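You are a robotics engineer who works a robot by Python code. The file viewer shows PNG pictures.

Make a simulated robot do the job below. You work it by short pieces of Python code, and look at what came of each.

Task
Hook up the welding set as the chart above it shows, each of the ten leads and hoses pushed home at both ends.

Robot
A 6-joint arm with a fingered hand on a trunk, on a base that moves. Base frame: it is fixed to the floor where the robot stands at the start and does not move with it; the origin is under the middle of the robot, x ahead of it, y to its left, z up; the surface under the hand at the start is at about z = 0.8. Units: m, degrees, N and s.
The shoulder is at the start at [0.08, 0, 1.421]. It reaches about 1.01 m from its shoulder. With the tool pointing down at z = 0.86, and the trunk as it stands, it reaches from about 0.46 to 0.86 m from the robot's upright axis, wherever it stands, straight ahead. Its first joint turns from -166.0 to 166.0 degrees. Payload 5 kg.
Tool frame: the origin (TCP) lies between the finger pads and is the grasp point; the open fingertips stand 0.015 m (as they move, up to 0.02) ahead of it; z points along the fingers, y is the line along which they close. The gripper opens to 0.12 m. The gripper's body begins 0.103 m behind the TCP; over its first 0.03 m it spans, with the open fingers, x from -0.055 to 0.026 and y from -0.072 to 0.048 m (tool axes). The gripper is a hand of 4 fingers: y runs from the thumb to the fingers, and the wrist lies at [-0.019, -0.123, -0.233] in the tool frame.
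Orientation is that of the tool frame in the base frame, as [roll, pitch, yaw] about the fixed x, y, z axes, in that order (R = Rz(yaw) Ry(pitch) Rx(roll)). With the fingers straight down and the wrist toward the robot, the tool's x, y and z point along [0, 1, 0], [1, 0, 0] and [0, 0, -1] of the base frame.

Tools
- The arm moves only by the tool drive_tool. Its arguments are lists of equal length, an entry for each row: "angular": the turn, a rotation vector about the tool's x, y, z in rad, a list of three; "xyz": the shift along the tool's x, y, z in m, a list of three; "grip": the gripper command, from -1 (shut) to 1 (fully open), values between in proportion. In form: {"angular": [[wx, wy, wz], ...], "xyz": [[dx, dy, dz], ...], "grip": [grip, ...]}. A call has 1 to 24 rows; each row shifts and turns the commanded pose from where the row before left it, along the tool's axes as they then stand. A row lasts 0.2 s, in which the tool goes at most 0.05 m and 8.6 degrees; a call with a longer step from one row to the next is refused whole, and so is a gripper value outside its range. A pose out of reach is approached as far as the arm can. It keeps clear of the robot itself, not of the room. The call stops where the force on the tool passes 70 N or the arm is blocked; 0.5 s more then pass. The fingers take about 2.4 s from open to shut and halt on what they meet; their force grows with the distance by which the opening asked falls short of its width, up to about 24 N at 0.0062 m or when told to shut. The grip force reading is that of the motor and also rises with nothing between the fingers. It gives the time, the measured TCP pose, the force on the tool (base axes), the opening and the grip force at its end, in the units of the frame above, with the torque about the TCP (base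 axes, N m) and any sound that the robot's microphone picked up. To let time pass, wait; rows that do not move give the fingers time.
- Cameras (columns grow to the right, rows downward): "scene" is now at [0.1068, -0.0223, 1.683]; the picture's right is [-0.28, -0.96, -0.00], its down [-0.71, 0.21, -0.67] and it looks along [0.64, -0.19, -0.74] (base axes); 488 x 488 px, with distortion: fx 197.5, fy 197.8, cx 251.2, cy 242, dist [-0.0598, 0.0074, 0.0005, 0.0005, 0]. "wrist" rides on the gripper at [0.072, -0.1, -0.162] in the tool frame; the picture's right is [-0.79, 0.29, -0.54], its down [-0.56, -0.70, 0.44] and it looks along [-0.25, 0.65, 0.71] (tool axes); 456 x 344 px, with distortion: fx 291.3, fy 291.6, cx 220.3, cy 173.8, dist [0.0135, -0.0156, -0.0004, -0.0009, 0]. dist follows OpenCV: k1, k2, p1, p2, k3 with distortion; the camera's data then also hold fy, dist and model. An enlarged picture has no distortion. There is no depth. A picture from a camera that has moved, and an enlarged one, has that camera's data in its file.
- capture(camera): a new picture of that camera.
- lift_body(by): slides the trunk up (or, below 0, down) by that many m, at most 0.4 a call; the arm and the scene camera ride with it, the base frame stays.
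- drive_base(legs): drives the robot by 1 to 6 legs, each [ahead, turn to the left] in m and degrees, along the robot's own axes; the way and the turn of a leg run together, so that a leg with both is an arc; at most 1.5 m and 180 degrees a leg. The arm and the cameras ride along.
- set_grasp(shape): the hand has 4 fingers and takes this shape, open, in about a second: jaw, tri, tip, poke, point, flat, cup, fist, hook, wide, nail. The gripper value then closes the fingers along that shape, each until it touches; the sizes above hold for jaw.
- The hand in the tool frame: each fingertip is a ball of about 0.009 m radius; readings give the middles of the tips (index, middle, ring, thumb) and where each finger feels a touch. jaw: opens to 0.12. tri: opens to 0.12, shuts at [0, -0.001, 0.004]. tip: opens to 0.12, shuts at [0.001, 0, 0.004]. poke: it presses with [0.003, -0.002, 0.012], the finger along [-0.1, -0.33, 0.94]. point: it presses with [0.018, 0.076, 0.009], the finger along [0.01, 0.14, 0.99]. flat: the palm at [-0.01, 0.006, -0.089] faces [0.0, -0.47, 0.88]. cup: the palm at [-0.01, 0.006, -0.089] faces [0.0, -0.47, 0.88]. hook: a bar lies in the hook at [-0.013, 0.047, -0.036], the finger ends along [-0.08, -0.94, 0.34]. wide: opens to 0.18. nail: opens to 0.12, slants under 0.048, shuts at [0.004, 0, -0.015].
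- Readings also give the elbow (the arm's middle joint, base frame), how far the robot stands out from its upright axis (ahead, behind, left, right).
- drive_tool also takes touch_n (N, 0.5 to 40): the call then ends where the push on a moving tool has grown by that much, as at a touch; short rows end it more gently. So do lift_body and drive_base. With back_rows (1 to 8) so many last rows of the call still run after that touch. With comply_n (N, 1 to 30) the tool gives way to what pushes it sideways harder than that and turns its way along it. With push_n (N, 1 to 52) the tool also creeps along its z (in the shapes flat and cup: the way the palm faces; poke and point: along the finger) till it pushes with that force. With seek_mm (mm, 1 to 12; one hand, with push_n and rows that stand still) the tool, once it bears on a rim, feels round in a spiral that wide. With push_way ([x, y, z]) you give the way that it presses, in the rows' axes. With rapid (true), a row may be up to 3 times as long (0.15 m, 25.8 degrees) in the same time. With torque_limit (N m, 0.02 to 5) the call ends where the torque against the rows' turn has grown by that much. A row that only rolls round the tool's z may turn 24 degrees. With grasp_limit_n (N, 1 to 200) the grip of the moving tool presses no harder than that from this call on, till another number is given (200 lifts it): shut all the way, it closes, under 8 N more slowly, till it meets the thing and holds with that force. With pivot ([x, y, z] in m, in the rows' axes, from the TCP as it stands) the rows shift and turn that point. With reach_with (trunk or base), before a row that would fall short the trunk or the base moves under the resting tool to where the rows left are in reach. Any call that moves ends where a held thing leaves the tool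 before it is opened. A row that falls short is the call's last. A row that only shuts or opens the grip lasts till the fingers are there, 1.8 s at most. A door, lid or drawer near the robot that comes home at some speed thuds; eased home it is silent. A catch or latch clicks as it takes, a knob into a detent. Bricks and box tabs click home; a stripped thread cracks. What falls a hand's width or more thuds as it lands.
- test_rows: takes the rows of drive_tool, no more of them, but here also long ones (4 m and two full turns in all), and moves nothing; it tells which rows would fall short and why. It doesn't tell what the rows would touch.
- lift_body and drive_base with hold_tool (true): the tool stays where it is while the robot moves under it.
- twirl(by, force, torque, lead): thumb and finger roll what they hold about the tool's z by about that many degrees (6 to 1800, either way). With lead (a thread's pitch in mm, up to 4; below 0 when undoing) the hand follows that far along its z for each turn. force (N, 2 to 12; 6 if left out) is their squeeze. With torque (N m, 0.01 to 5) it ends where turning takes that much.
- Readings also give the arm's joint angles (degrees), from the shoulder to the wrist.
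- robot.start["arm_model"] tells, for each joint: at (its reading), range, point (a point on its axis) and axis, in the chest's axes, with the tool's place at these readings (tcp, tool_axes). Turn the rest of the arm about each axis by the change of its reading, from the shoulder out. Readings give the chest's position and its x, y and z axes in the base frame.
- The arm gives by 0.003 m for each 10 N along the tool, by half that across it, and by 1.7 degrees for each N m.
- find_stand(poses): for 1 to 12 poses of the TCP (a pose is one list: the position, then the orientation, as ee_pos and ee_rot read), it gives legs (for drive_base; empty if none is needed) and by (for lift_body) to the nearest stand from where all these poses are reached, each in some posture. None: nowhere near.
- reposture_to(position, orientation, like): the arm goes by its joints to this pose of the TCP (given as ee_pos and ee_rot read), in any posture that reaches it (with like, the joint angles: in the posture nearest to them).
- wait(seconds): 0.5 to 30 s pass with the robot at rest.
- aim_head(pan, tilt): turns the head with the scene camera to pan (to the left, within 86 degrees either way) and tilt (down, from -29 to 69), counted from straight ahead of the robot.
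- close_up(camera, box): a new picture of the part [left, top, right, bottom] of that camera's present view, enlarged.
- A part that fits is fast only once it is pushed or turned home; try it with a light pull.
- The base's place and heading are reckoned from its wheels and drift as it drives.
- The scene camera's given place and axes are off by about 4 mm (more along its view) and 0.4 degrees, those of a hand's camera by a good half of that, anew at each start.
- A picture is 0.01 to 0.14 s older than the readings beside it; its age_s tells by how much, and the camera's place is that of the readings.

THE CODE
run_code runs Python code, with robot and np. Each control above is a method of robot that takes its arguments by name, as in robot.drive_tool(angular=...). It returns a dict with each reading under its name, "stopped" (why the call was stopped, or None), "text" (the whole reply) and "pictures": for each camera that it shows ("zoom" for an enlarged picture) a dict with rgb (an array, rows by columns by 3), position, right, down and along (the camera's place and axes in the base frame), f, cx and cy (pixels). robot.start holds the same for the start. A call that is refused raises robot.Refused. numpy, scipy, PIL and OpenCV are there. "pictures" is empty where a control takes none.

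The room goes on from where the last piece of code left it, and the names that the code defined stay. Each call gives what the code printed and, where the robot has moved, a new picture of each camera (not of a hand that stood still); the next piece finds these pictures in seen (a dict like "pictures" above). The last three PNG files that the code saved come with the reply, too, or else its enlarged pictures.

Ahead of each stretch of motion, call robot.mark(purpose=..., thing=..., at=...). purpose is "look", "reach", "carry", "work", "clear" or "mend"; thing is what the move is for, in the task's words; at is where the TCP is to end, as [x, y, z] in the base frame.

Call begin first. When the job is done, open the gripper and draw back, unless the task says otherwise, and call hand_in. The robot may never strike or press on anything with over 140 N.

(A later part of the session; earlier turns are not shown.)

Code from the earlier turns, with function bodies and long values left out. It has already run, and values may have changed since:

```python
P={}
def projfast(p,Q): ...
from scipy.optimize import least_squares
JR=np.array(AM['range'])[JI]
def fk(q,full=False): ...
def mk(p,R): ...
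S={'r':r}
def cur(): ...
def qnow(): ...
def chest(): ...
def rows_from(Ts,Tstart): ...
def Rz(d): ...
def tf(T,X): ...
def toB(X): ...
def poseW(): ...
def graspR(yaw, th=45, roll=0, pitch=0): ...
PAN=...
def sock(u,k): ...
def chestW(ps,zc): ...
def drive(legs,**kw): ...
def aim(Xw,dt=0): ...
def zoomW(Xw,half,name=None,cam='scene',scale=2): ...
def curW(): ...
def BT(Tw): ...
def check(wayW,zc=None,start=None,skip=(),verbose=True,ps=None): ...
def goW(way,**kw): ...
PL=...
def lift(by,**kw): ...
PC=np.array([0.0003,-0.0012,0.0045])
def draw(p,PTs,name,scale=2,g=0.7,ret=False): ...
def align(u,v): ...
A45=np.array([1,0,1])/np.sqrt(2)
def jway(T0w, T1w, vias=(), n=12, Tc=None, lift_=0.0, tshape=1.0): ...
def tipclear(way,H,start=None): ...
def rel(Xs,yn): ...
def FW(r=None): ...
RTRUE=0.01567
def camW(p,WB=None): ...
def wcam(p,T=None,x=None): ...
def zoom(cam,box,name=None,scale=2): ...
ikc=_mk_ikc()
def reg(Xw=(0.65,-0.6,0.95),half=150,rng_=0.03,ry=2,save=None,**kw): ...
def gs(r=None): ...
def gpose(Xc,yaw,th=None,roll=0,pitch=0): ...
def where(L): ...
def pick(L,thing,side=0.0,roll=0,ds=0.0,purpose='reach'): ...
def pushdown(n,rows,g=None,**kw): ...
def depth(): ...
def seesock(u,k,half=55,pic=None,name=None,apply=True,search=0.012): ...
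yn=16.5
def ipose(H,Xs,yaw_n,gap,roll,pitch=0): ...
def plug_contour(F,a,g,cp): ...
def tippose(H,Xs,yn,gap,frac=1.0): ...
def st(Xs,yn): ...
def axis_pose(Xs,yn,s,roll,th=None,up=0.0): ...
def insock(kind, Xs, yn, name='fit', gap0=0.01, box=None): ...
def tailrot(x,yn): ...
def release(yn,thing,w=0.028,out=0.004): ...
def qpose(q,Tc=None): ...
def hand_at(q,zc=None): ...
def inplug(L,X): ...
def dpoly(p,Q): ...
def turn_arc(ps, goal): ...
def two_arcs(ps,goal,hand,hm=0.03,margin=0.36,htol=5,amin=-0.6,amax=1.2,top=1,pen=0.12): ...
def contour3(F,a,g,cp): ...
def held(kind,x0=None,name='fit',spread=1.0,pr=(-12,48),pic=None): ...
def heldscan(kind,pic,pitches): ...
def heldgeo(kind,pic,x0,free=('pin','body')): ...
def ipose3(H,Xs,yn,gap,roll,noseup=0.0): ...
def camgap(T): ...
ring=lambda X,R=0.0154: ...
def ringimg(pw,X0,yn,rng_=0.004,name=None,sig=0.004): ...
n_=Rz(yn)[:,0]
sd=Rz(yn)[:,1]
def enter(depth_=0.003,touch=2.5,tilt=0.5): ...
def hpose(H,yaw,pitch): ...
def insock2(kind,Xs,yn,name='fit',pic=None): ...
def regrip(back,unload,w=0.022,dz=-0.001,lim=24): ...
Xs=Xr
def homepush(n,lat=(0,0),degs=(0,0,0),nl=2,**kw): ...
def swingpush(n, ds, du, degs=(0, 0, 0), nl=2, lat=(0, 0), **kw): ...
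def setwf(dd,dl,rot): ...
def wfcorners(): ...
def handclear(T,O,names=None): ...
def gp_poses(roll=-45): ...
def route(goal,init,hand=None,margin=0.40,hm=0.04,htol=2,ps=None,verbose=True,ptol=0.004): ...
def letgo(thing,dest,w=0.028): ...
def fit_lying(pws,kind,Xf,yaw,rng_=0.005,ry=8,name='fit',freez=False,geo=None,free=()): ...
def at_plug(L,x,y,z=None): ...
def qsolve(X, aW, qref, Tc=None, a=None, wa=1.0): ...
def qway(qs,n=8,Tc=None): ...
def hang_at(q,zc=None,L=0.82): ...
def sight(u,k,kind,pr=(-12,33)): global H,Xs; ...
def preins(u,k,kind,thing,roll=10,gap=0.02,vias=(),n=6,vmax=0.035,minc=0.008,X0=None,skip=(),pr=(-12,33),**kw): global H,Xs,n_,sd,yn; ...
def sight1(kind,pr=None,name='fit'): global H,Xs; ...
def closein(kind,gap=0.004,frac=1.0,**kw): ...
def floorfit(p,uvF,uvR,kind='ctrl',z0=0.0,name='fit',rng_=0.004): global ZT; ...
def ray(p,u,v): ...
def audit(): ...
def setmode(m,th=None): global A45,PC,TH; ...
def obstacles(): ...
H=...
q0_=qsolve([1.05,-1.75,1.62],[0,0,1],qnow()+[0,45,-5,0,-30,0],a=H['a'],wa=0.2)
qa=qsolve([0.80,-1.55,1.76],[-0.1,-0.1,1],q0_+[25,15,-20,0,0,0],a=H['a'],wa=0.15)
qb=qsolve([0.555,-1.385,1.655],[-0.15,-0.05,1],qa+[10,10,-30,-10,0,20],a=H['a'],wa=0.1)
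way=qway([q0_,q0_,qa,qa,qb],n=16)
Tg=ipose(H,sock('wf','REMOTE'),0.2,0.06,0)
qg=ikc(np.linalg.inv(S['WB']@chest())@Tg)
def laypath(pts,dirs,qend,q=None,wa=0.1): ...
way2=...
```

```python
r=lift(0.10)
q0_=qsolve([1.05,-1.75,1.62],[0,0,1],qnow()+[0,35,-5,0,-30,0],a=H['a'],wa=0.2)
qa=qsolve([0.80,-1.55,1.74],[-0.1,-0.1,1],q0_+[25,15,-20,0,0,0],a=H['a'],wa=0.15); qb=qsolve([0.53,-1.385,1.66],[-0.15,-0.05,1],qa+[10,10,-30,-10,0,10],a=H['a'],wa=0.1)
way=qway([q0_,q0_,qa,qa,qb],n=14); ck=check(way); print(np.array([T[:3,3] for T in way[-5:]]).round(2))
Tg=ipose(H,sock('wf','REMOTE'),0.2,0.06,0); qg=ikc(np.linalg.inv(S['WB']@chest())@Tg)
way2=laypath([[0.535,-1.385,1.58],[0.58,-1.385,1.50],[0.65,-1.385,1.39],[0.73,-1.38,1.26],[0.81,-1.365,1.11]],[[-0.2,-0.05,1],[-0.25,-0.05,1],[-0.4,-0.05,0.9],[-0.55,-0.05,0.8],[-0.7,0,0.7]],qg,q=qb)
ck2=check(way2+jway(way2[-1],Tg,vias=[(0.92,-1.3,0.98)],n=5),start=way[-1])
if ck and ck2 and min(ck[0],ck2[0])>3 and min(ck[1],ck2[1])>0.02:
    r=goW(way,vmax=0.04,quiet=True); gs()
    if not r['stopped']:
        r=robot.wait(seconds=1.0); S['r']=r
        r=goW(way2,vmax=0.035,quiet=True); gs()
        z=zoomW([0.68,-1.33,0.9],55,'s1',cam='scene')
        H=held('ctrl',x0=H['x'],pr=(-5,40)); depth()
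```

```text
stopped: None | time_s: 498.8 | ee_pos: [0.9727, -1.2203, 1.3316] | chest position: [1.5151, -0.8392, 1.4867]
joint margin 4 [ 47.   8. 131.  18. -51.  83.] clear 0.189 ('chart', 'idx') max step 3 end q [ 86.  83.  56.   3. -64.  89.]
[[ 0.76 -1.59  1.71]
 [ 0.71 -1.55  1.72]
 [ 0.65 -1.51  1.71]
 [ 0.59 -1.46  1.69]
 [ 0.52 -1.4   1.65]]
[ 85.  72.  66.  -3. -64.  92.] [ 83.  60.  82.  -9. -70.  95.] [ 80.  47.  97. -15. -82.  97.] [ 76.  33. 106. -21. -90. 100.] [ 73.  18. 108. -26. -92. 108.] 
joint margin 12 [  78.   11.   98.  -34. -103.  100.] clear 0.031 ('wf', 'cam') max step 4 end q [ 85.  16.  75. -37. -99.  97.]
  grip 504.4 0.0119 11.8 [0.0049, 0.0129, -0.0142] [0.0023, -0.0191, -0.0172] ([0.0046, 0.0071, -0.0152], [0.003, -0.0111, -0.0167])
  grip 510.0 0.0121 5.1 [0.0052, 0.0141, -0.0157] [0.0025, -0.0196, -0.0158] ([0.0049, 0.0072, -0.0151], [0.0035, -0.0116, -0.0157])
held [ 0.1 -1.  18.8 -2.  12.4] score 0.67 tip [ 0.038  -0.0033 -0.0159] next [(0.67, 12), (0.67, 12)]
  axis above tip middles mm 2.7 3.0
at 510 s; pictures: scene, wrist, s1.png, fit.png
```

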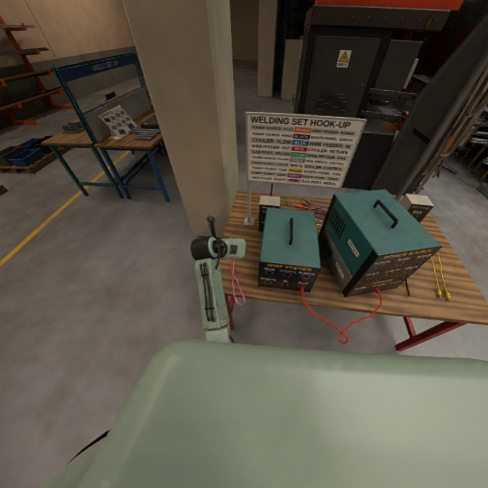

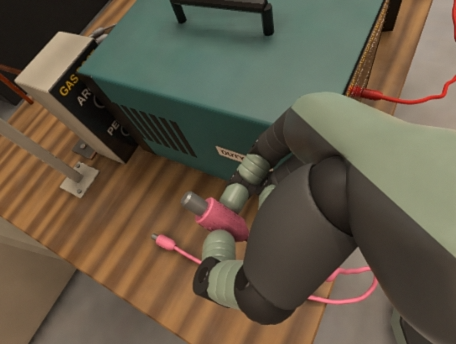

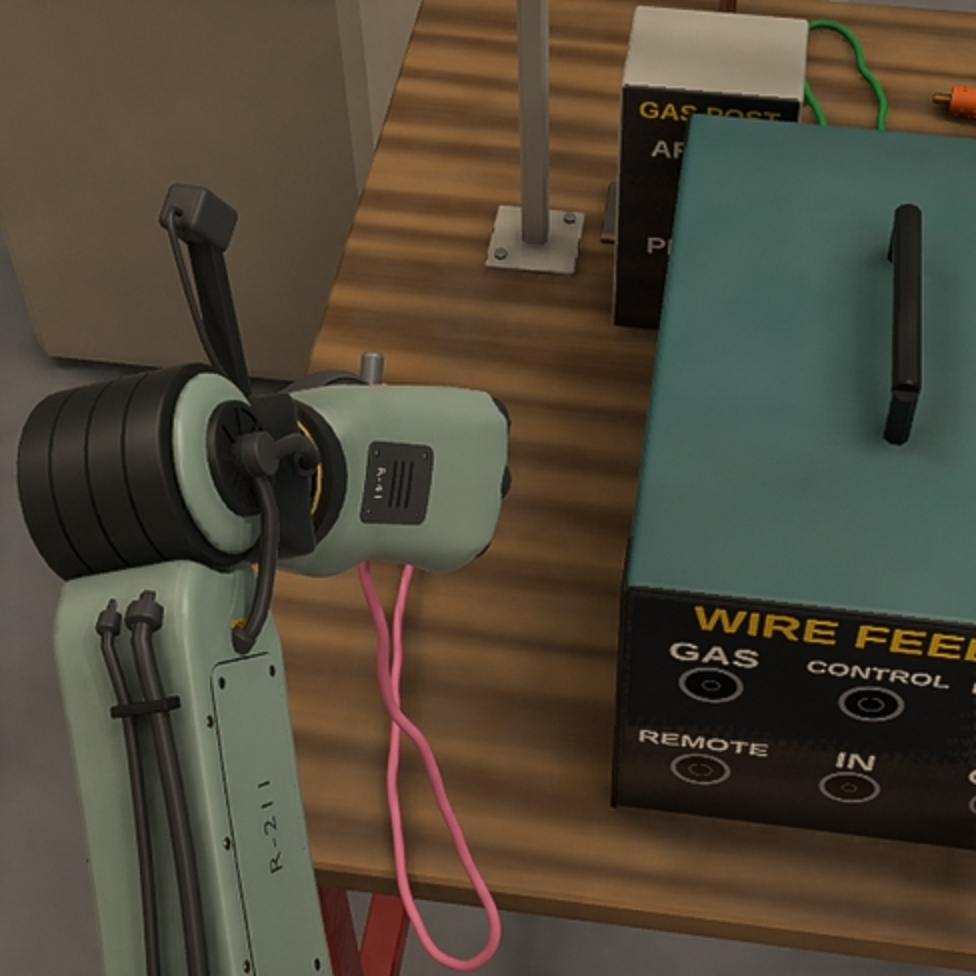

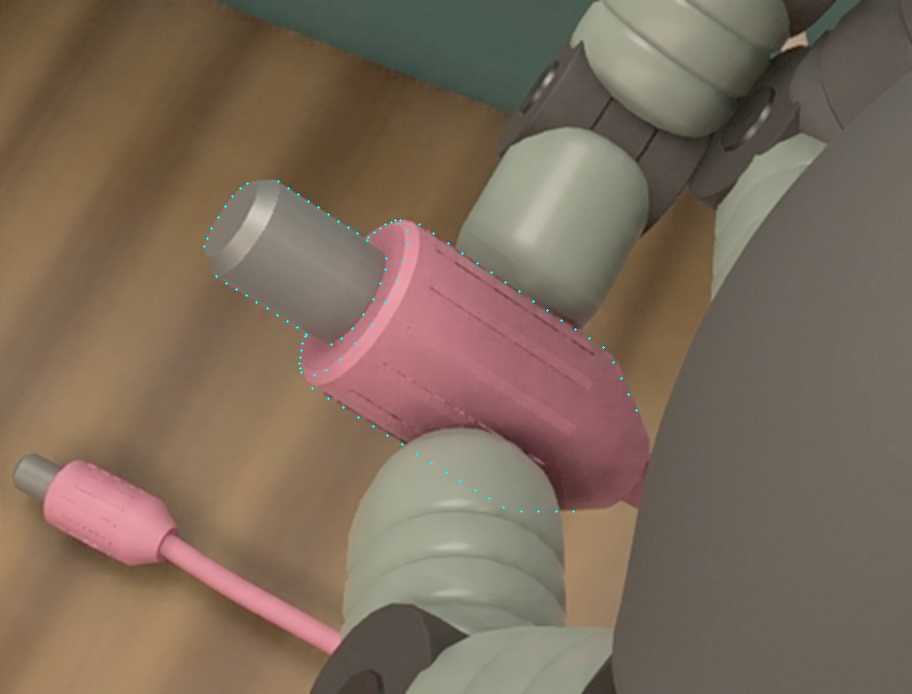

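```python
def toolcam(): return wcam(P['w1'],np.eye(4))|dict(f=291.3,fy=291.6,cx=220.3,cy=173.8)
def shot(Xs,name='w1',pad=14):
    # one enlarged hand picture with the ring and the plug
    Ti=np.linalg.inv(curW()); an=np.radians(np.arange(0,360,30)); pts=np.vstack([tf(Ti,Xs+np.outer(np.cos(an),Rz(yn)[:,1])*0.018+np.outer(np.sin(an),[0,0,0.018])),PC+[[0.045,0,-0.02],[0.03,0,0.03],[-0.015,0,0],[0,0.014,0],[0,-0.014,0]]])
    uv=projfast(toolcam(),pts); lo,hi=uv.min(0)-pad,uv.max(0)+pad; c=(lo+hi)/2; hw=max((hi[0]-lo[0])/2,(hi[1]-lo[1])/2*456/344,60); hh=hw*344/456
    c=np.clip(c,[hw,hh],[456-hw,344-hh]); return zoom('wrist',[c[0]-hw,c[1]-hh,c[0]+hw,c[1]+hh],name,scale=0)
def sight2(kind,dp=(-12,18),rng_=0.006,sig=0.004,minsc=0.3):
    global H,Xs
    z=shot(Xs); X,sc=ringimg(camW(z),Xs,yn,rng_,sig=sig)
    if sc>minsc: Xs=X
    H=held(kind,x0=H['x'],pr=(H['x'][4]+dp[0],H['x'][4]+dp[1]),pic=z,name=None)
    an=np.radians(np.arange(0,360,10)); ring_=tf(np.linalg.inv(curW()),X+np.outer(np.cos(an),Rz(yn)[:,1])*RTRUE+np.outer(np.sin(an),[0,0,RTRUE])); p=wcam(z,np.eye(4))
    draw(p,[contour3(H['F'],H['a'],PL[kind],p['position'])[0],ring_],'fit',g=0.6); print('  th_eff %.0f'%(TH-H['x'][4])); return rel(Xs,yn)
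def preins(u,k,kind,thing,roll=0,gap=0.04,nu=15,vias=(),n=6,vmax=0.035,minc=0.008,X0=None,skip=(),**kw):
    global H,Xs,yn,n_,sd
    yn=PAN[u]['yaw']; Xs=sock(u,k) if X0 is None else X0; n_=Rz(yn)[:,0]; sd=Rz(yn)[:,1]; S['roll']=roll
    Tg=ipose3(H,Xs,yn,gap,roll,nu); way=jway(curW(),Tg,vias,n=n); ck=check(way,skip=skip); tipclear(way,H); print('camgap %.3f'%camgap(Tg)[0])
    if not(ck and ck[0]>3 and ck[1]>minc and ck[2]<25): print('NOT MOVED'); return None
    robot.mark(purpose='carry',thing=thing,at=toB(ipose(H,Xs,yn,-PL[kind]['pin'],roll)[:3,3]).tolist())
    r=goW(way,vmax=vmax,quiet=True,**kw); print(r['stopped'],r['time_s']); gs(); sight2(kind,rng_=0.008); print('  off model',(Rz(-yn)@(Xs-sock(u,k))*1000).round(1)); return r
r=preins('wf','REMOTE','ctrl','pink plug to WIRE FEEDER REMOTE',roll=0,gap=0.04,nu=15,vias=[(0.93,-1.3,0.98)],X0=np.array([0.836,-1.1802,0.8579]))
```

```text
joint margin 20 [ 74.   9. 108. -32. -95. 107.] clear 0.041 ('wf', 'idxPIP') max step 4 end q [ 85.  10.  80. -39. -86. 105.]
tip clear 0.040 wf 35 / 36
camgap 0.034
None 512.9
  grip 512.9 0.0121 5.4 [0.0049, 0.0127, -0.0156] [0.0031, -0.0189, -0.0173] ([0.0051, 0.0083, -0.0148], [0.0028, -0.0118, -0.0169])
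ring [ 0.8371 -1.1818  0.8607] shift (out,side,up) mm [ 1.1 -1.6  2.8] score 0.85
held [-0.1 -0.9 18.7 -0.7 14.4] score 0.73 tip [ 0.0376 -0.0022 -0.0175] next [(0.73, 14)]
  th_eff -4
tip gap/side/up mm [38.3  1.6 -1.6] axis side/up deg [ 1.3 17. ]
  off model [ 1.  -3.2  2.6]
at 513 s; pictures: scene, wrist, fit.png
```

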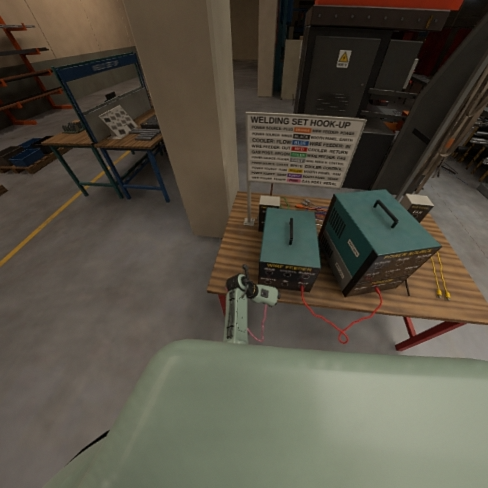

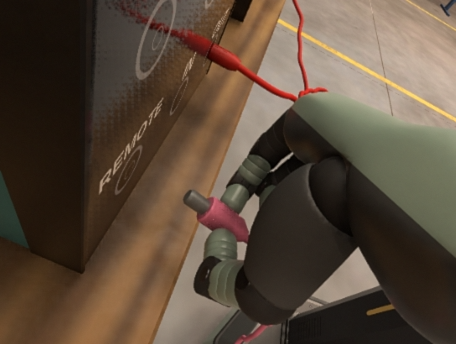

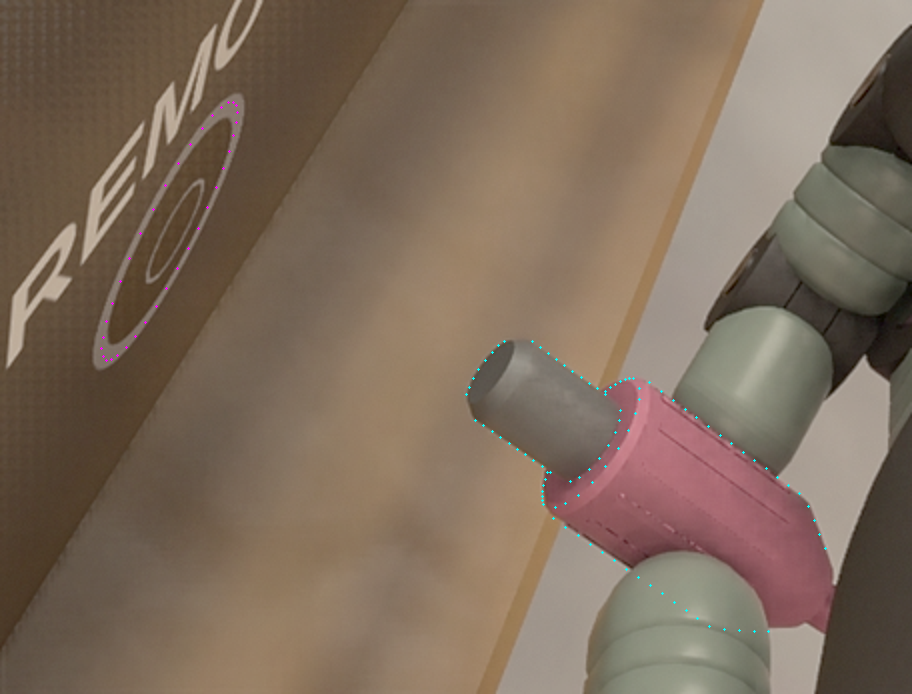

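```python
def tpose(gap,nu,side=0.0):
    # smallest turn of the hand that leaves the plug nu degrees nose up
    Tw=curW(); aW=-Rz(yn)[:,0]*np.cos(np.radians(nu))+np.array([0,0,np.sin(np.radians(nu))]); R=align(Tw[:3,:3]@H['a'],aW)@Tw[:3,:3]
    return mk(Xs+Rz(yn)[:,0]*gap-R@H['tip'],R)
def goin(thing,nu=5,depth_=0.005,touch=3,minc=-0.002):
    T=tpose(0.005,nu); T2=tpose(-depth_,nu); ck=check([T,T2]); print(handclear(T2,obstacles()))
    if not(ck and ck[0]>3 and ck[1]>minc): print('NOT MOVED'); return
    robot.mark(purpose='work',thing=thing,at=toB(T2[:3,3]).tolist())
    r=goW([T],vmax=0.012,wmax=4,quiet=True); rel(Xs,yn)
    r=enter(depth_,touch); rel(Xs,yn); gs(); return r
r=goin('pink plug into WIRE FEEDER REMOTE',nu=6,depth_=0.004)
```

```text
joint margin 23 [ 85.  21.  67. -37. -92.  98.] clear 0.008 ('wf', 'thbase') max step 6 end q [ 86.  23.  65. -37. -91.  98.]
{'wf': 0.008}
tip gap/side/up mm [ 6.  -2.1  2.3] axis side/up deg [-0.   6.1]
enter: None 515.8
  F(out,side,up) [ 0.6  0.4 -1.7] M [-0.037  0.013  0.001] pinch [32.3 -1.2 -8.7] camgap -0.038 heard None
tip gap/side/up mm [-5.3 -0.5  0.1] axis side/up deg [-0.   6.2]
  grip 515.8 0.0112 12.3 [0.0053, 0.0126, -0.0146] [0.0026, -0.0195, -0.0159] ([0.0011, 0.0072, -0.0104], [-0.0017, -0.0123, -0.0093])
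at 516 s; pictures: scene, wrist
```

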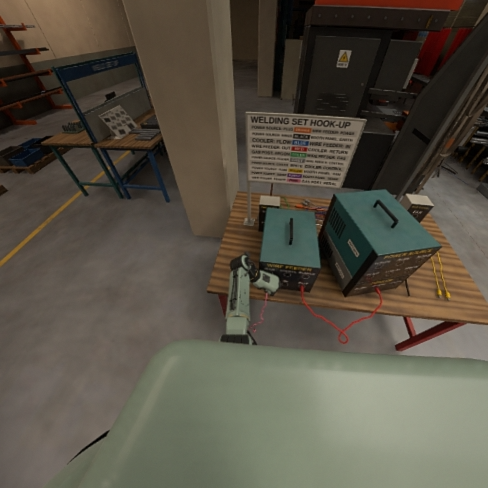

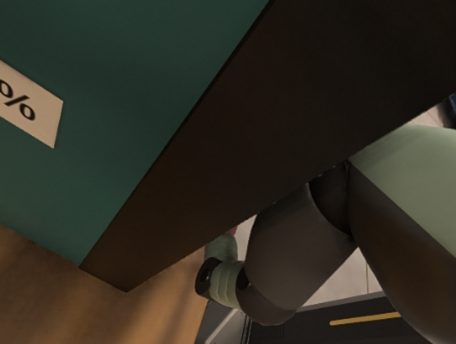

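```python
z=zoomW(Xs+n_*0.03,18,'s1',cam='scene')
z=zoom('wrist',[170,190,290,281],'w2'); print(S['r']['touch'],S['r']['fingertips'])
```

```text
[[0.0011, 0.0072, -0.0104], None, None, [-0.0017, -0.0123, -0.0093]] [[0.0053, 0.0126, -0.0146], [-0.011, -0.0034, -0.069], [-0.0335, -0.0055, -0.0775], [0.0026, -0.0195, -0.0159]]
at 519 s; pictures: s1.png, w2.png
```

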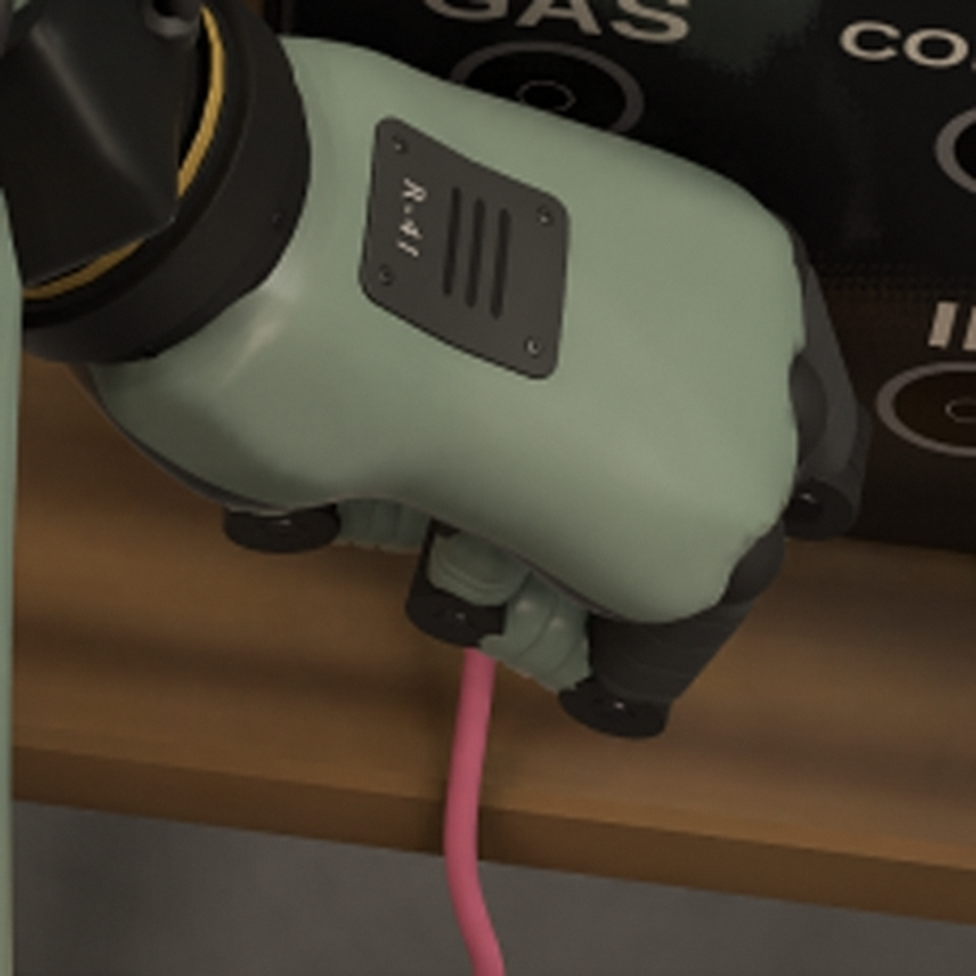

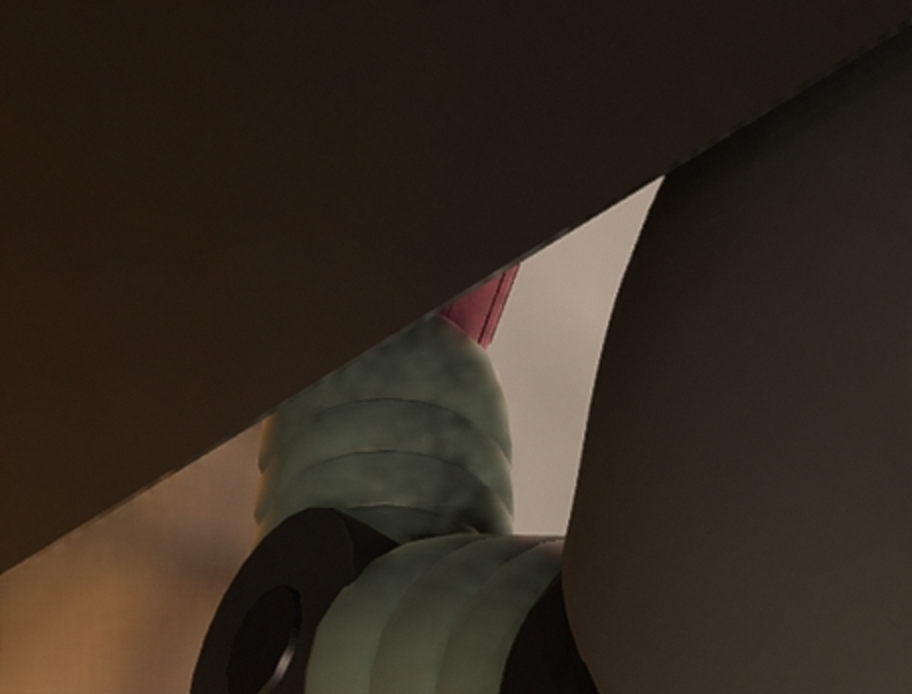

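```python
Tw=curW(); print(tf(Tw,PC))
def pinchpose(X,yaw=180,th=5,roll=0): R=graspR(yaw,th,roll); return mk(np.array(X)-R@PC,R)
way=[pinchpose([0.884,-1.20,0.856],th=8),pinchpose([0.882,-1.29,0.856],th=8),pinchpose([0.84,-1.325,0.85],th=8),pinchpose([0.72,-1.315,0.842],th=8)]
ck=check(way)
if ck and ck[0]>3 and ck[1]>0.004:
    robot.mark(purpose='mend',thing='pink plug (flipped in the pinch)',at=toB(way[-1][:3,3]).tolist())
    r=goW(way,vmax=0.02,quiet=True); print(r['stopped']); gs()
    z=zoom('wrist',[110,130,330,296],'w2')
```

```text
[ 0.8649 -1.1797  0.8573]
unreachable at [ 0.77   -1.318   0.8291]
at 519 s; pictures: none, as the robot has not moved
```

```python
way=[pinchpose([0.884,-1.20,0.865],th=8),pinchpose([0.882,-1.29,0.89],th=10),pinchpose([0.83,-1.325,0.93],th=14),pinchpose([0.735,-1.32,0.955],th=18)]
ck=check(way)
if ck and ck[0]>3 and ck[1]>0.004:
    robot.mark(purpose='mend',thing='pink plug (flipped in the pinch)',at=toB(way[-1][:3,3]-[0,0,0.11]).tolist())
    r=goW(way,vmax=0.025,quiet=True); print(r['stopped']); gs()
    r=lift(-0.105); gs()
    z=zoom('wrist',[110,130,330,296],'w2')
```

```text
joint margin 18 [ 72.  21.  73. -39. -97. 110.] clear 0.016 ('wf', 'idxMCP') max step 7 end q [ 74.  40.  48. -41. -86. 116.]
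None
  grip 522.0 0.0116 5.8 [0.0053, 0.0142, -0.0134] [0.0029, -0.0195, -0.0156] ([0.0028, 0.0065, -0.012], [0.0012, -0.0114, -0.0107])
stopped: None | time_s: 524.0 | ee_pos: [0.8273, -0.6985, 0.8351] | chest position: [1.5141, -0.8379, 1.3845]
  grip 524.0 0.0109 4.9 [0.0046, 0.0122, -0.015] [0.0041, -0.0167, -0.0177] ([0.0035, 0.007, -0.0121], [0.0039, -0.0109, -0.0163])
at 524 s; pictures: scene, wrist, w2.png
```

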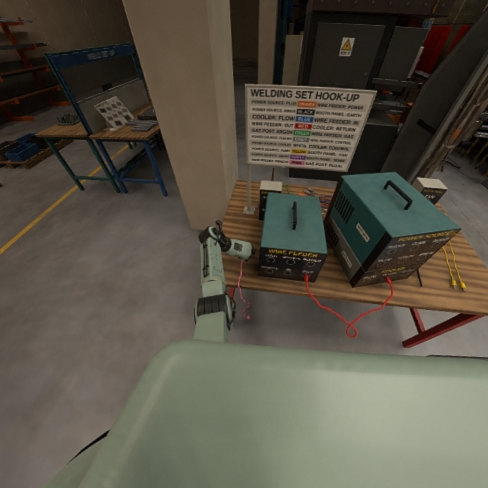

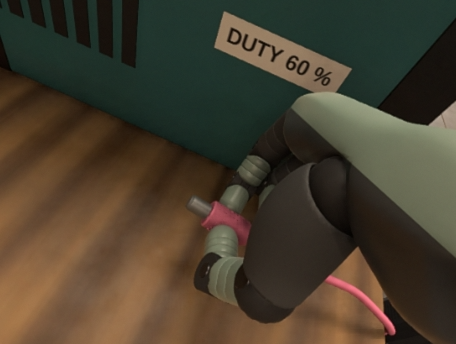

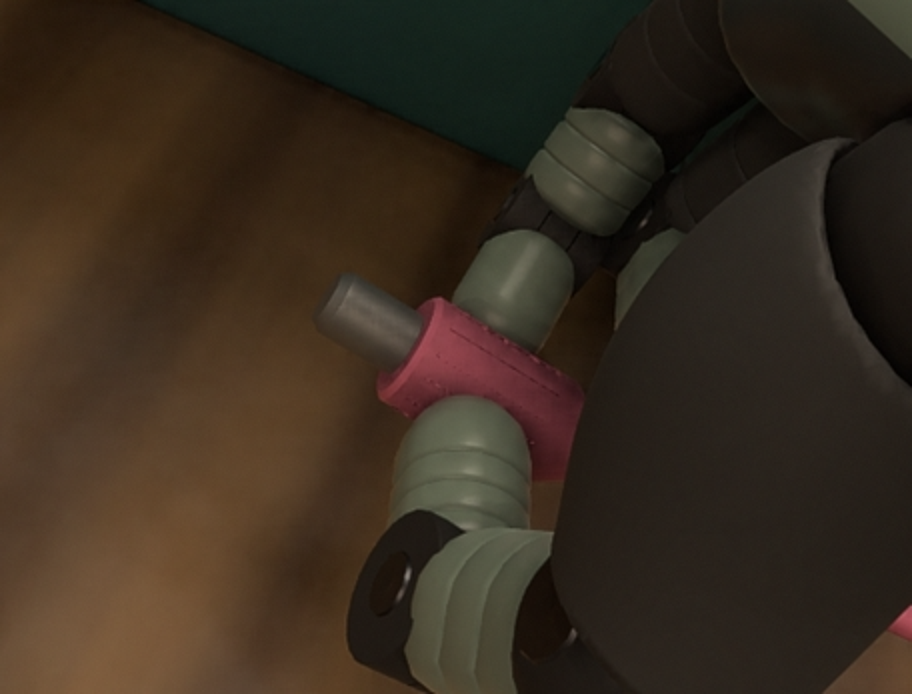

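```python
z=zoom('scene',[200,225,310,335],'s1')
H=held('ctrl',x0=[0,0,13,0,0],pr=(-10,35)); depth(); FW()
```

```text
held [ 0.1 -1.  14.6  0.2  4.5] score 0.51 tip [ 0.0331 -0.0018 -0.0104] next [(0.51, 4), (0.51, 5)]
  axis above tip middles mm -0.8 -3.4
  F W [ 0.9 -0.3 -0.6] T W [ 0.023  0.022 -0.01 ] tips [0.0046, 0.0122, -0.015] [0.0041, -0.0167, -0.0177]
at 527 s; pictures: s1.png, fit.png
```

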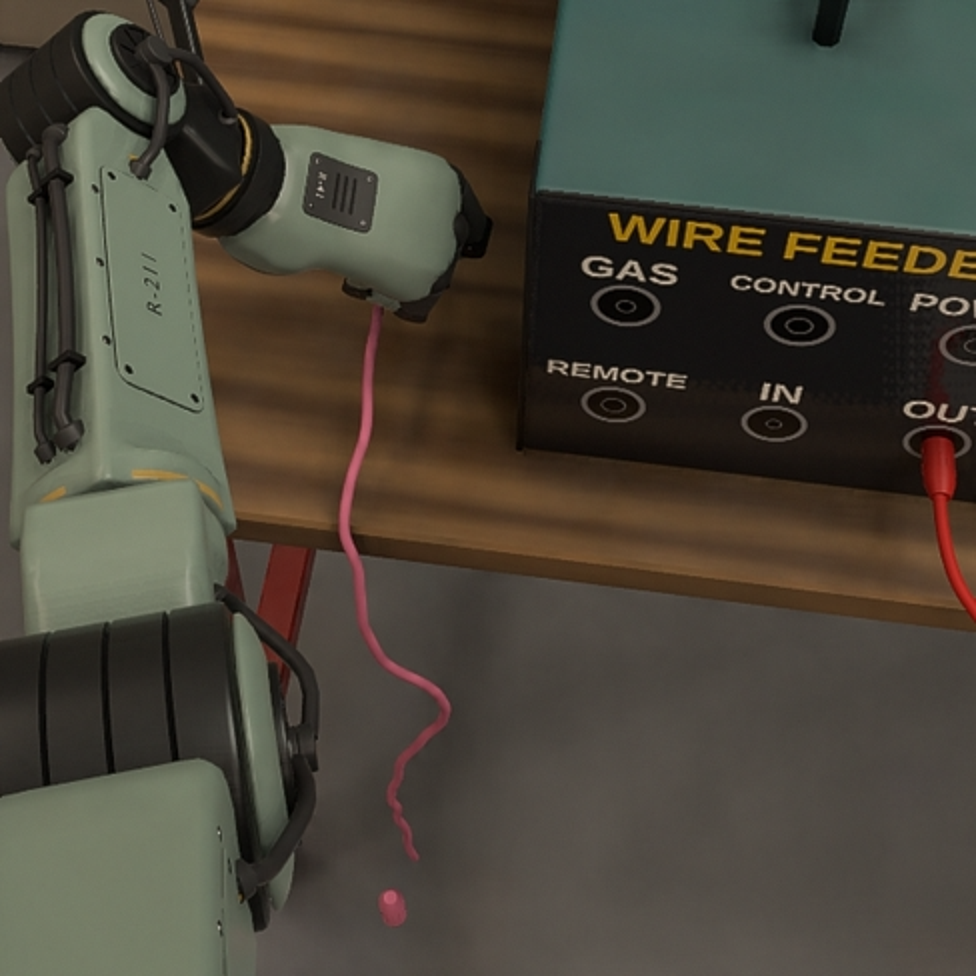

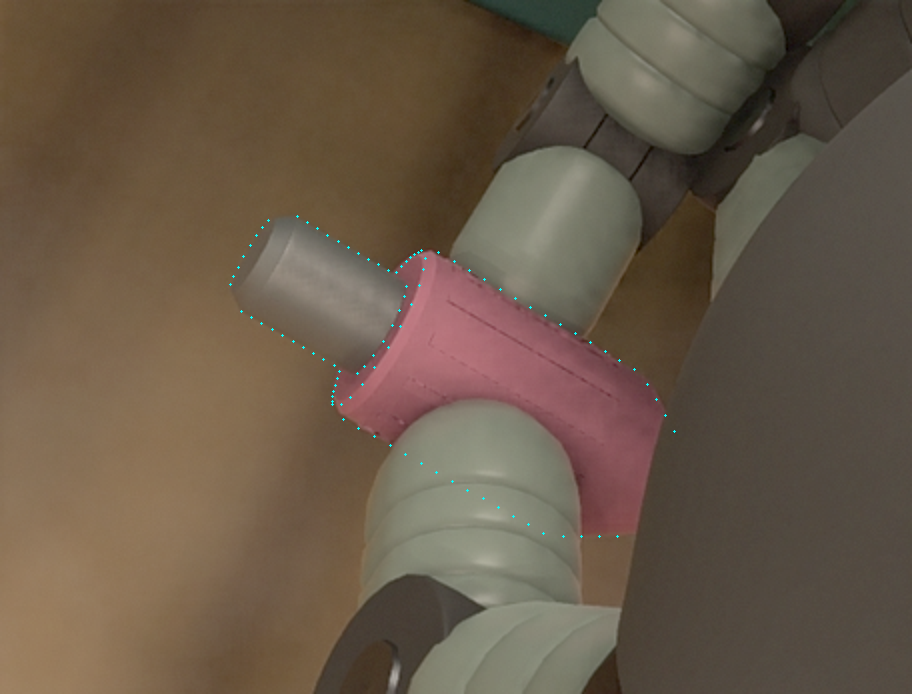

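```python
robot.mark(purpose='mend',thing='pink lead (slid over the edge)',at=toB(np.array([0.55,-1.34,0.82])).tolist())
q0_=qsolve([0.86,-1.40,1.05],[-0.6,0,0.8],qnow(),a=H['a'],wa=0.1); qa=qsolve([0.93,-1.58,1.35],[-0.1,-0.1,1],q0_+[-10,30,0,10,0,0],a=H['a'],wa=0.15); qb=qsolve([0.96,-1.70,1.68],[0,0,1],qa+[-10,40,-10,10,0,-10],a=H['a'],wa=0.15)
for q in (q0_,qa,qb): print(q.round(0))
way=qway([q0_,qa,qb],n=14); ck=check(way); print(np.array([T[:3,3] for T in way]).round(2))
lg=route([0.62,-1.91,-180],[[0.35,0],[0.65,-90],[0.35,0]],hang_at(qb),hm=0.03,margin=0.43)
```

```text
[ 62.   9. 118. -42. -83. 119.]
[ 46.  25. 134. -38. -76. 102.]
[ 39.  71. 112. -30. -88.  92.]
joint margin 14 [ 46.  42. 121. -35. -82. 100.] clear 0.029 ('wf', 'idxPIP') max step 6 end q [ 39.  71. 112. -30. -88.  91.]
[[ 0.73 -1.35  0.87]
 [ 0.74 -1.39  0.91]
 [ 0.75 -1.42  0.96]
 [ 0.76 -1.45  1.02]
 [ 0.77 -1.49  1.08]
 [ 0.79 -1.52  1.14]
 [ 0.81 -1.55  1.2 ]
 [ 0.83 -1.58  1.26]
 [ 0.84 -1.61  1.33]
 [ 0.86 -1.64  1.39]
 [ 0.88 -1.66  1.46]
 [ 0.9  -1.69  1.53]
 [ 0.93 -1.7   1.6 ]
 [ 0.95 -1.71  1.68]]
[[0.245, -6.3], [0.757, -80.8], [0.312, -7.3]] end [   0.621   -1.914 -182.003] floor/hand clear [0.416 0.03 ]
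at 527 s; pictures: none, as the robot has not moved
```

```python
way=qway([q0_,q0_,qa,qb],n=14); ck=check(way)
if ck and ck[0]>3 and ck[1]>0.015:
    r=goW(way,vmax=0.035,quiet=True); print(r['stopped']); gs()
    if not r['stopped'] and r['touch']:
        r=drive(lg); gs()
        r=aim([0.58,-1.25,0.9])
        x_=reg((0.58,-1.15,0.95),half=130,rng_=0.05,ry=3,save='reg')
```

```text
joint margin 12 [ 49.  34. 123. -36. -81. 104.] clear 0.029 ('wf', 'idxPIP') max step 7 end q [ 39.  71. 112. -30. -88.  91.]
None
  grip 536.1 0.0075 12.1 [0.007, 0.0105, -0.0148] [0.0044, -0.0156, -0.0171] ([0.0043, 0.0056, -0.011], [0.0054, -0.0105, -0.0154])
stopped: None | time_s: 544.7 | ee_pos: [0.2419, -0.4755, 1.6769] | force: [0.5, -0.3, -0.8] | robot x, y, heading: [0.4813, -1.1644, 151.9]
  W [  0.6141  -1.8862 176.3968]
  grip 544.7 0.0062 11.8 [0.0053, 0.0116, -0.0142] [0.003, -0.016, -0.0166] ([0.003, 0.0066, -0.0097], [0.0033, -0.0117, -0.0159])
register [ 0.0055 -0.0061  1.044 ] score 0.666
  at [  0.6208  -1.8916 177.4409]
at 546 s; pictures: scene, wrist, reg.png
```

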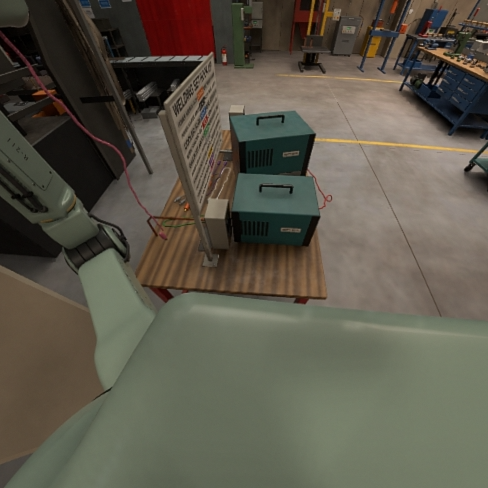

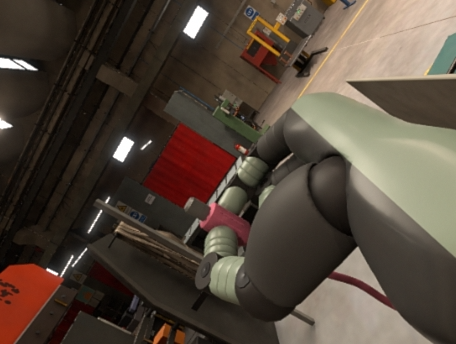

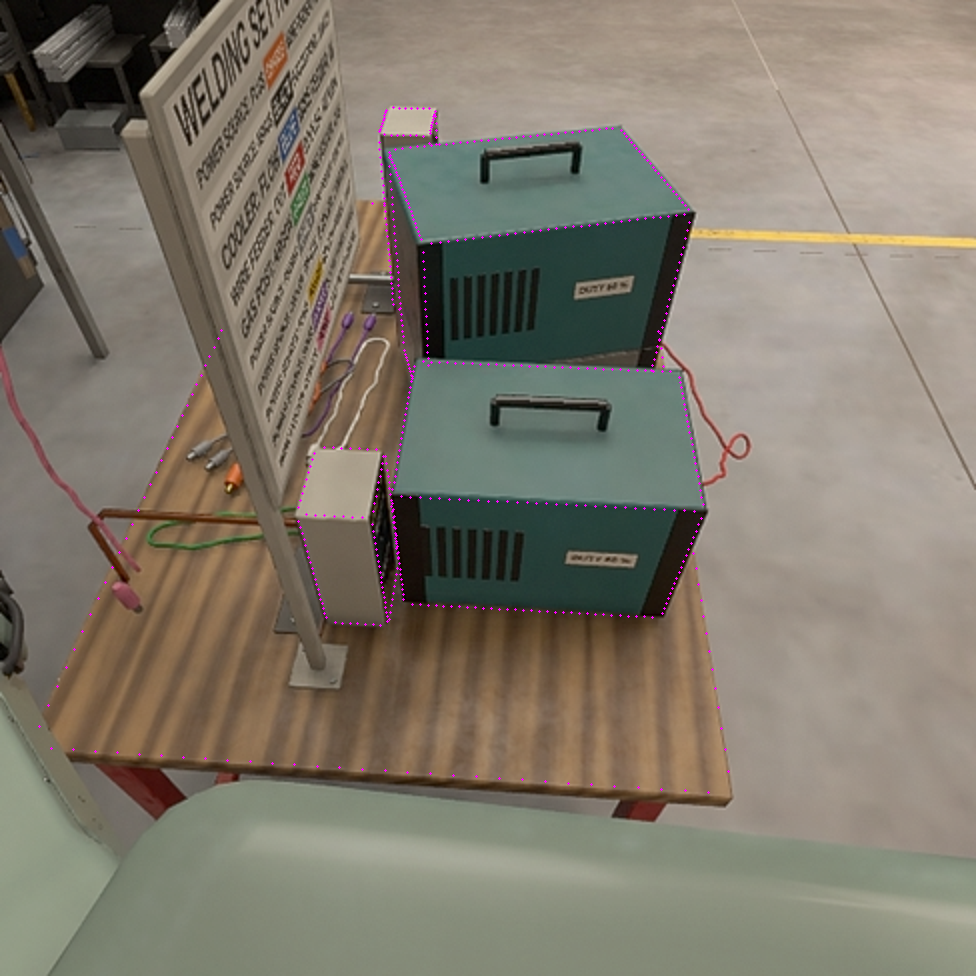

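```python
def qsolve(X,aW,qref,Tc=None,a=None,wa=1.0):
    Tc=S['WB']@chest() if Tc is None else Tc; a=A45 if a is None else a; aW=np.array(aW,float); aW/=np.linalg.norm(aW); qref=np.array(qref,float)
    def f(q):
        T=Tc@fk(q); return np.r_[(tf(T,PC)-X)*1000,(T[:3,:3]@a-aW)*200*wa,(q-qref)*np.array([.02,.02,.02,.1,.1,.1])]
    lo=JR[:,0]+8; hi=JR[:,1]-8; hi[2]=130; lo[2]=22
    s=least_squares(f,np.clip(qref,lo+1,hi-1),bounds=(lo,hi)); e=f(s.x)
    if np.linalg.norm(e[:3])>5: print('  qsolve short by %.0f mm'%np.linalg.norm(e[:3]))
    return s.x
print(tf(curW(),PC),qnow().round(0))
Tend=pinchpose([0.74,-1.33,0.83],yaw=135,th=12); qend=ikc(np.linalg.inv(S['WB']@chest())@Tend); print(qend.round(0))
pts=[[0.12,-1.42,1.66],[0.13,-1.42,1.57],[0.19,-1.425,1.48],[0.29,-1.43,1.36],[0.42,-1.435,1.21],[0.56,-1.42,1.07],[0.70,-1.40,0.94]]
dirs=[[0,0,1],[0,0,1],[0,0.1,1],[-0.1,0.2,1],[-0.2,0.3,0.9],[-0.4,0.5,0.7],[-0.55,0.65,0.4]]
way=laypath(pts,dirs,qend,wa=0.06); way+=[Tend]; ck=check(way)
print(np.array([np.r_[tf(T,PC),T[:3,:3]@H['a']] for T in way]).round(2))
```

```text
[ 0.1196 -1.3833  1.6799] [ 39.  72. 111. -30. -87.  92.]
[108.  11.  94.  -6. -66.  29.]
[ 37.  68. 118. -28. -90.  89.] [ 39.  56. 127. -25. -88.  90.] [ 32.  47. 130. -54. -92.  93.] [ 31.  32. 130. -80. -93.  97.] [ 41.   9. 130. -87. -93. 107.] [ 64.  -9. 130. -69. -75. 101.] [ 97.  -9. 121. -32. -55.  64.] 
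joint margin 3 [ 51.  -2. 132. -77. -86. 104.] clear 0.023 ('table', 'idx') max step 7 end q [108.  11.  94.  -6. -66.  29.]
[[ 0.12 -1.42  1.66 -0.01 -0.03  1.  ]
 [ 0.13 -1.42  1.57 -0.04 -0.01  1.  ]
 [ 0.19 -1.42  1.48 -0.05  0.14  0.99]
 [ 0.29 -1.43  1.36 -0.13  0.27  0.95]
 [ 0.42 -1.43  1.21 -0.24  0.42  0.88]
 [ 0.56 -1.42  1.07 -0.4   0.63  0.66]
 [ 0.7  -1.4   0.94 -0.52  0.77  0.37]
 [ 0.74 -1.33  0.83 -0.7   0.71  0.11]]
at 546 s; pictures: none, as the robot has not moved
```

```python
def dense(way,k=2):
    Tc=S['WB']@chest(); Ci=np.linalg.inv(Tc); qs=[qnow()]+[ikc(Ci@T) for T in way]; out=[]
    for a_,b_ in zip(qs[:-1],qs[1:]): out+=[Tc@fk(a_+(b_-a_)*t) for t in np.linspace(0,1,k+1)[1:]]
    return out
def testway(way):
    ang,xyz=rows_from([BT(T) for T in way[:24]],cur()); t=robot.test_rows(angular=ang,xyz=xyz,grip=[S['grip']]*len(ang))['text'].split('\n')[0]; print(t); return t.startswith('every')
wd=dense(way); check(wd)
if testway(wd):
    r=goW(wd,vmax=0.035,quiet=True); print(r['stopped']); gs()
    z=zoomW([0.48,-1.38,0.8],100,'s1',cam='scene')
```

```text
joint margin 4 [ 46.   4. 131. -82. -89. 105.] clear 0.023 ('table', 'idx') max step 6 end q [108.  11.  94.  -6. -66.  29.]
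every row is in reach
None
  grip 556.6 0.0064 5.6 [0.0056, 0.0109, -0.0137] [0.0031, -0.0162, -0.0157] ([0.004, 0.0069, -0.0123], [0.003, -0.0112, -0.0155])
at 557 s; pictures: scene, wrist, s1.png
```

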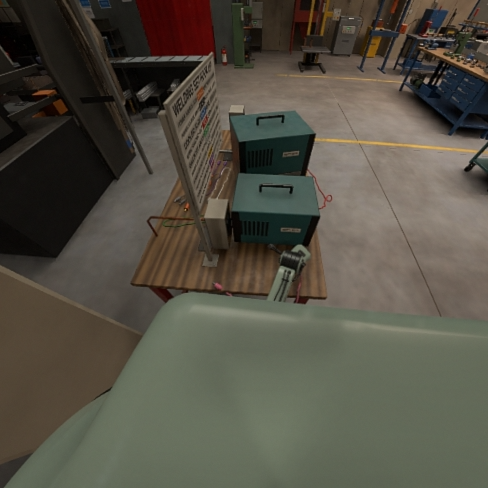

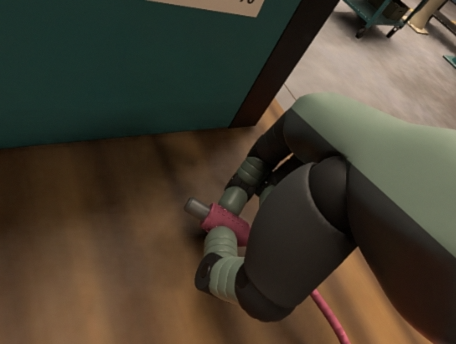

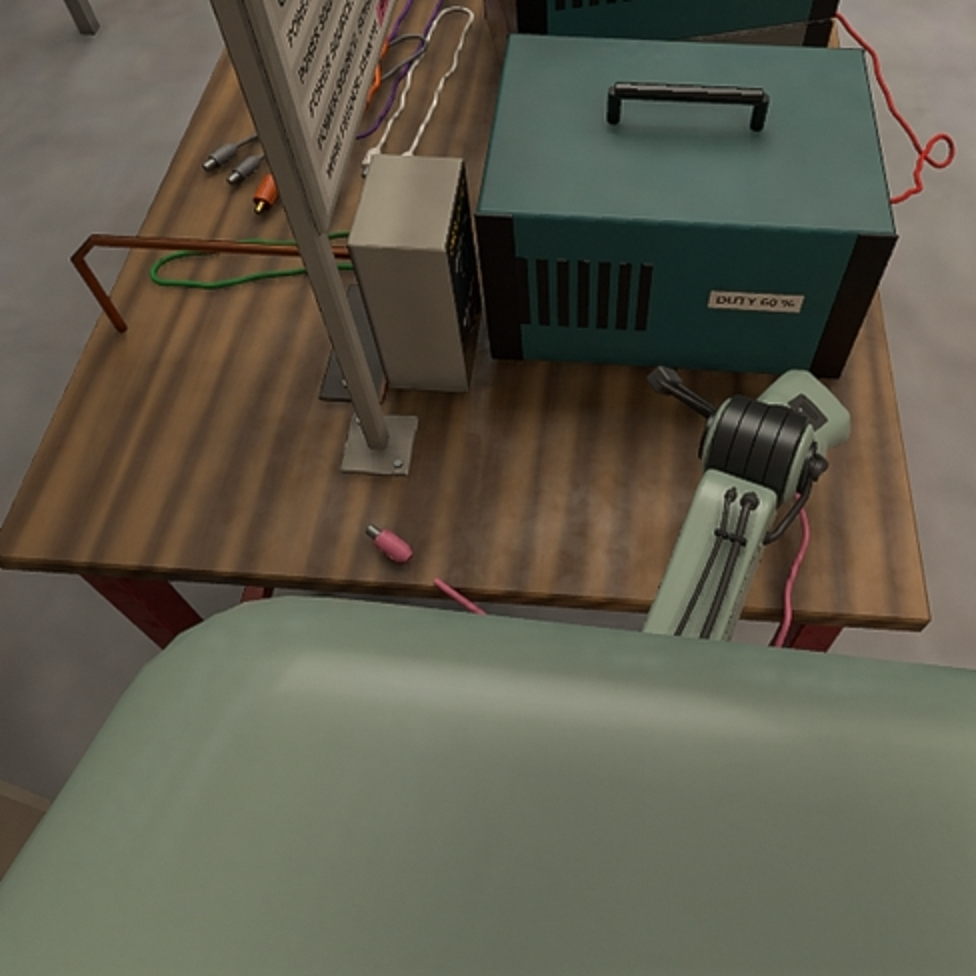

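```python
z=zoomW([0.6,-1.42,0.8],100,'s1',cam='scene')
z=zoom('wrist',[0,0,456,344],'w2'); gs(); FW()
```

```text
grip 556.6 0.0064 5.6 [0.0056, 0.0109, -0.0137] [0.0031, -0.0162, -0.0157] ([0.004, 0.0069, -0.0123], [0.003, -0.0112, -0.0155])
  F W [-0.8 -0.2 -0.4] T W [ 0.054  0.004 -0.02 ] tips [0.0056, 0.0109, -0.0137] [0.0031, -0.0162, -0.0157]
at 560 s; pictures: s1.png, w2.png
```

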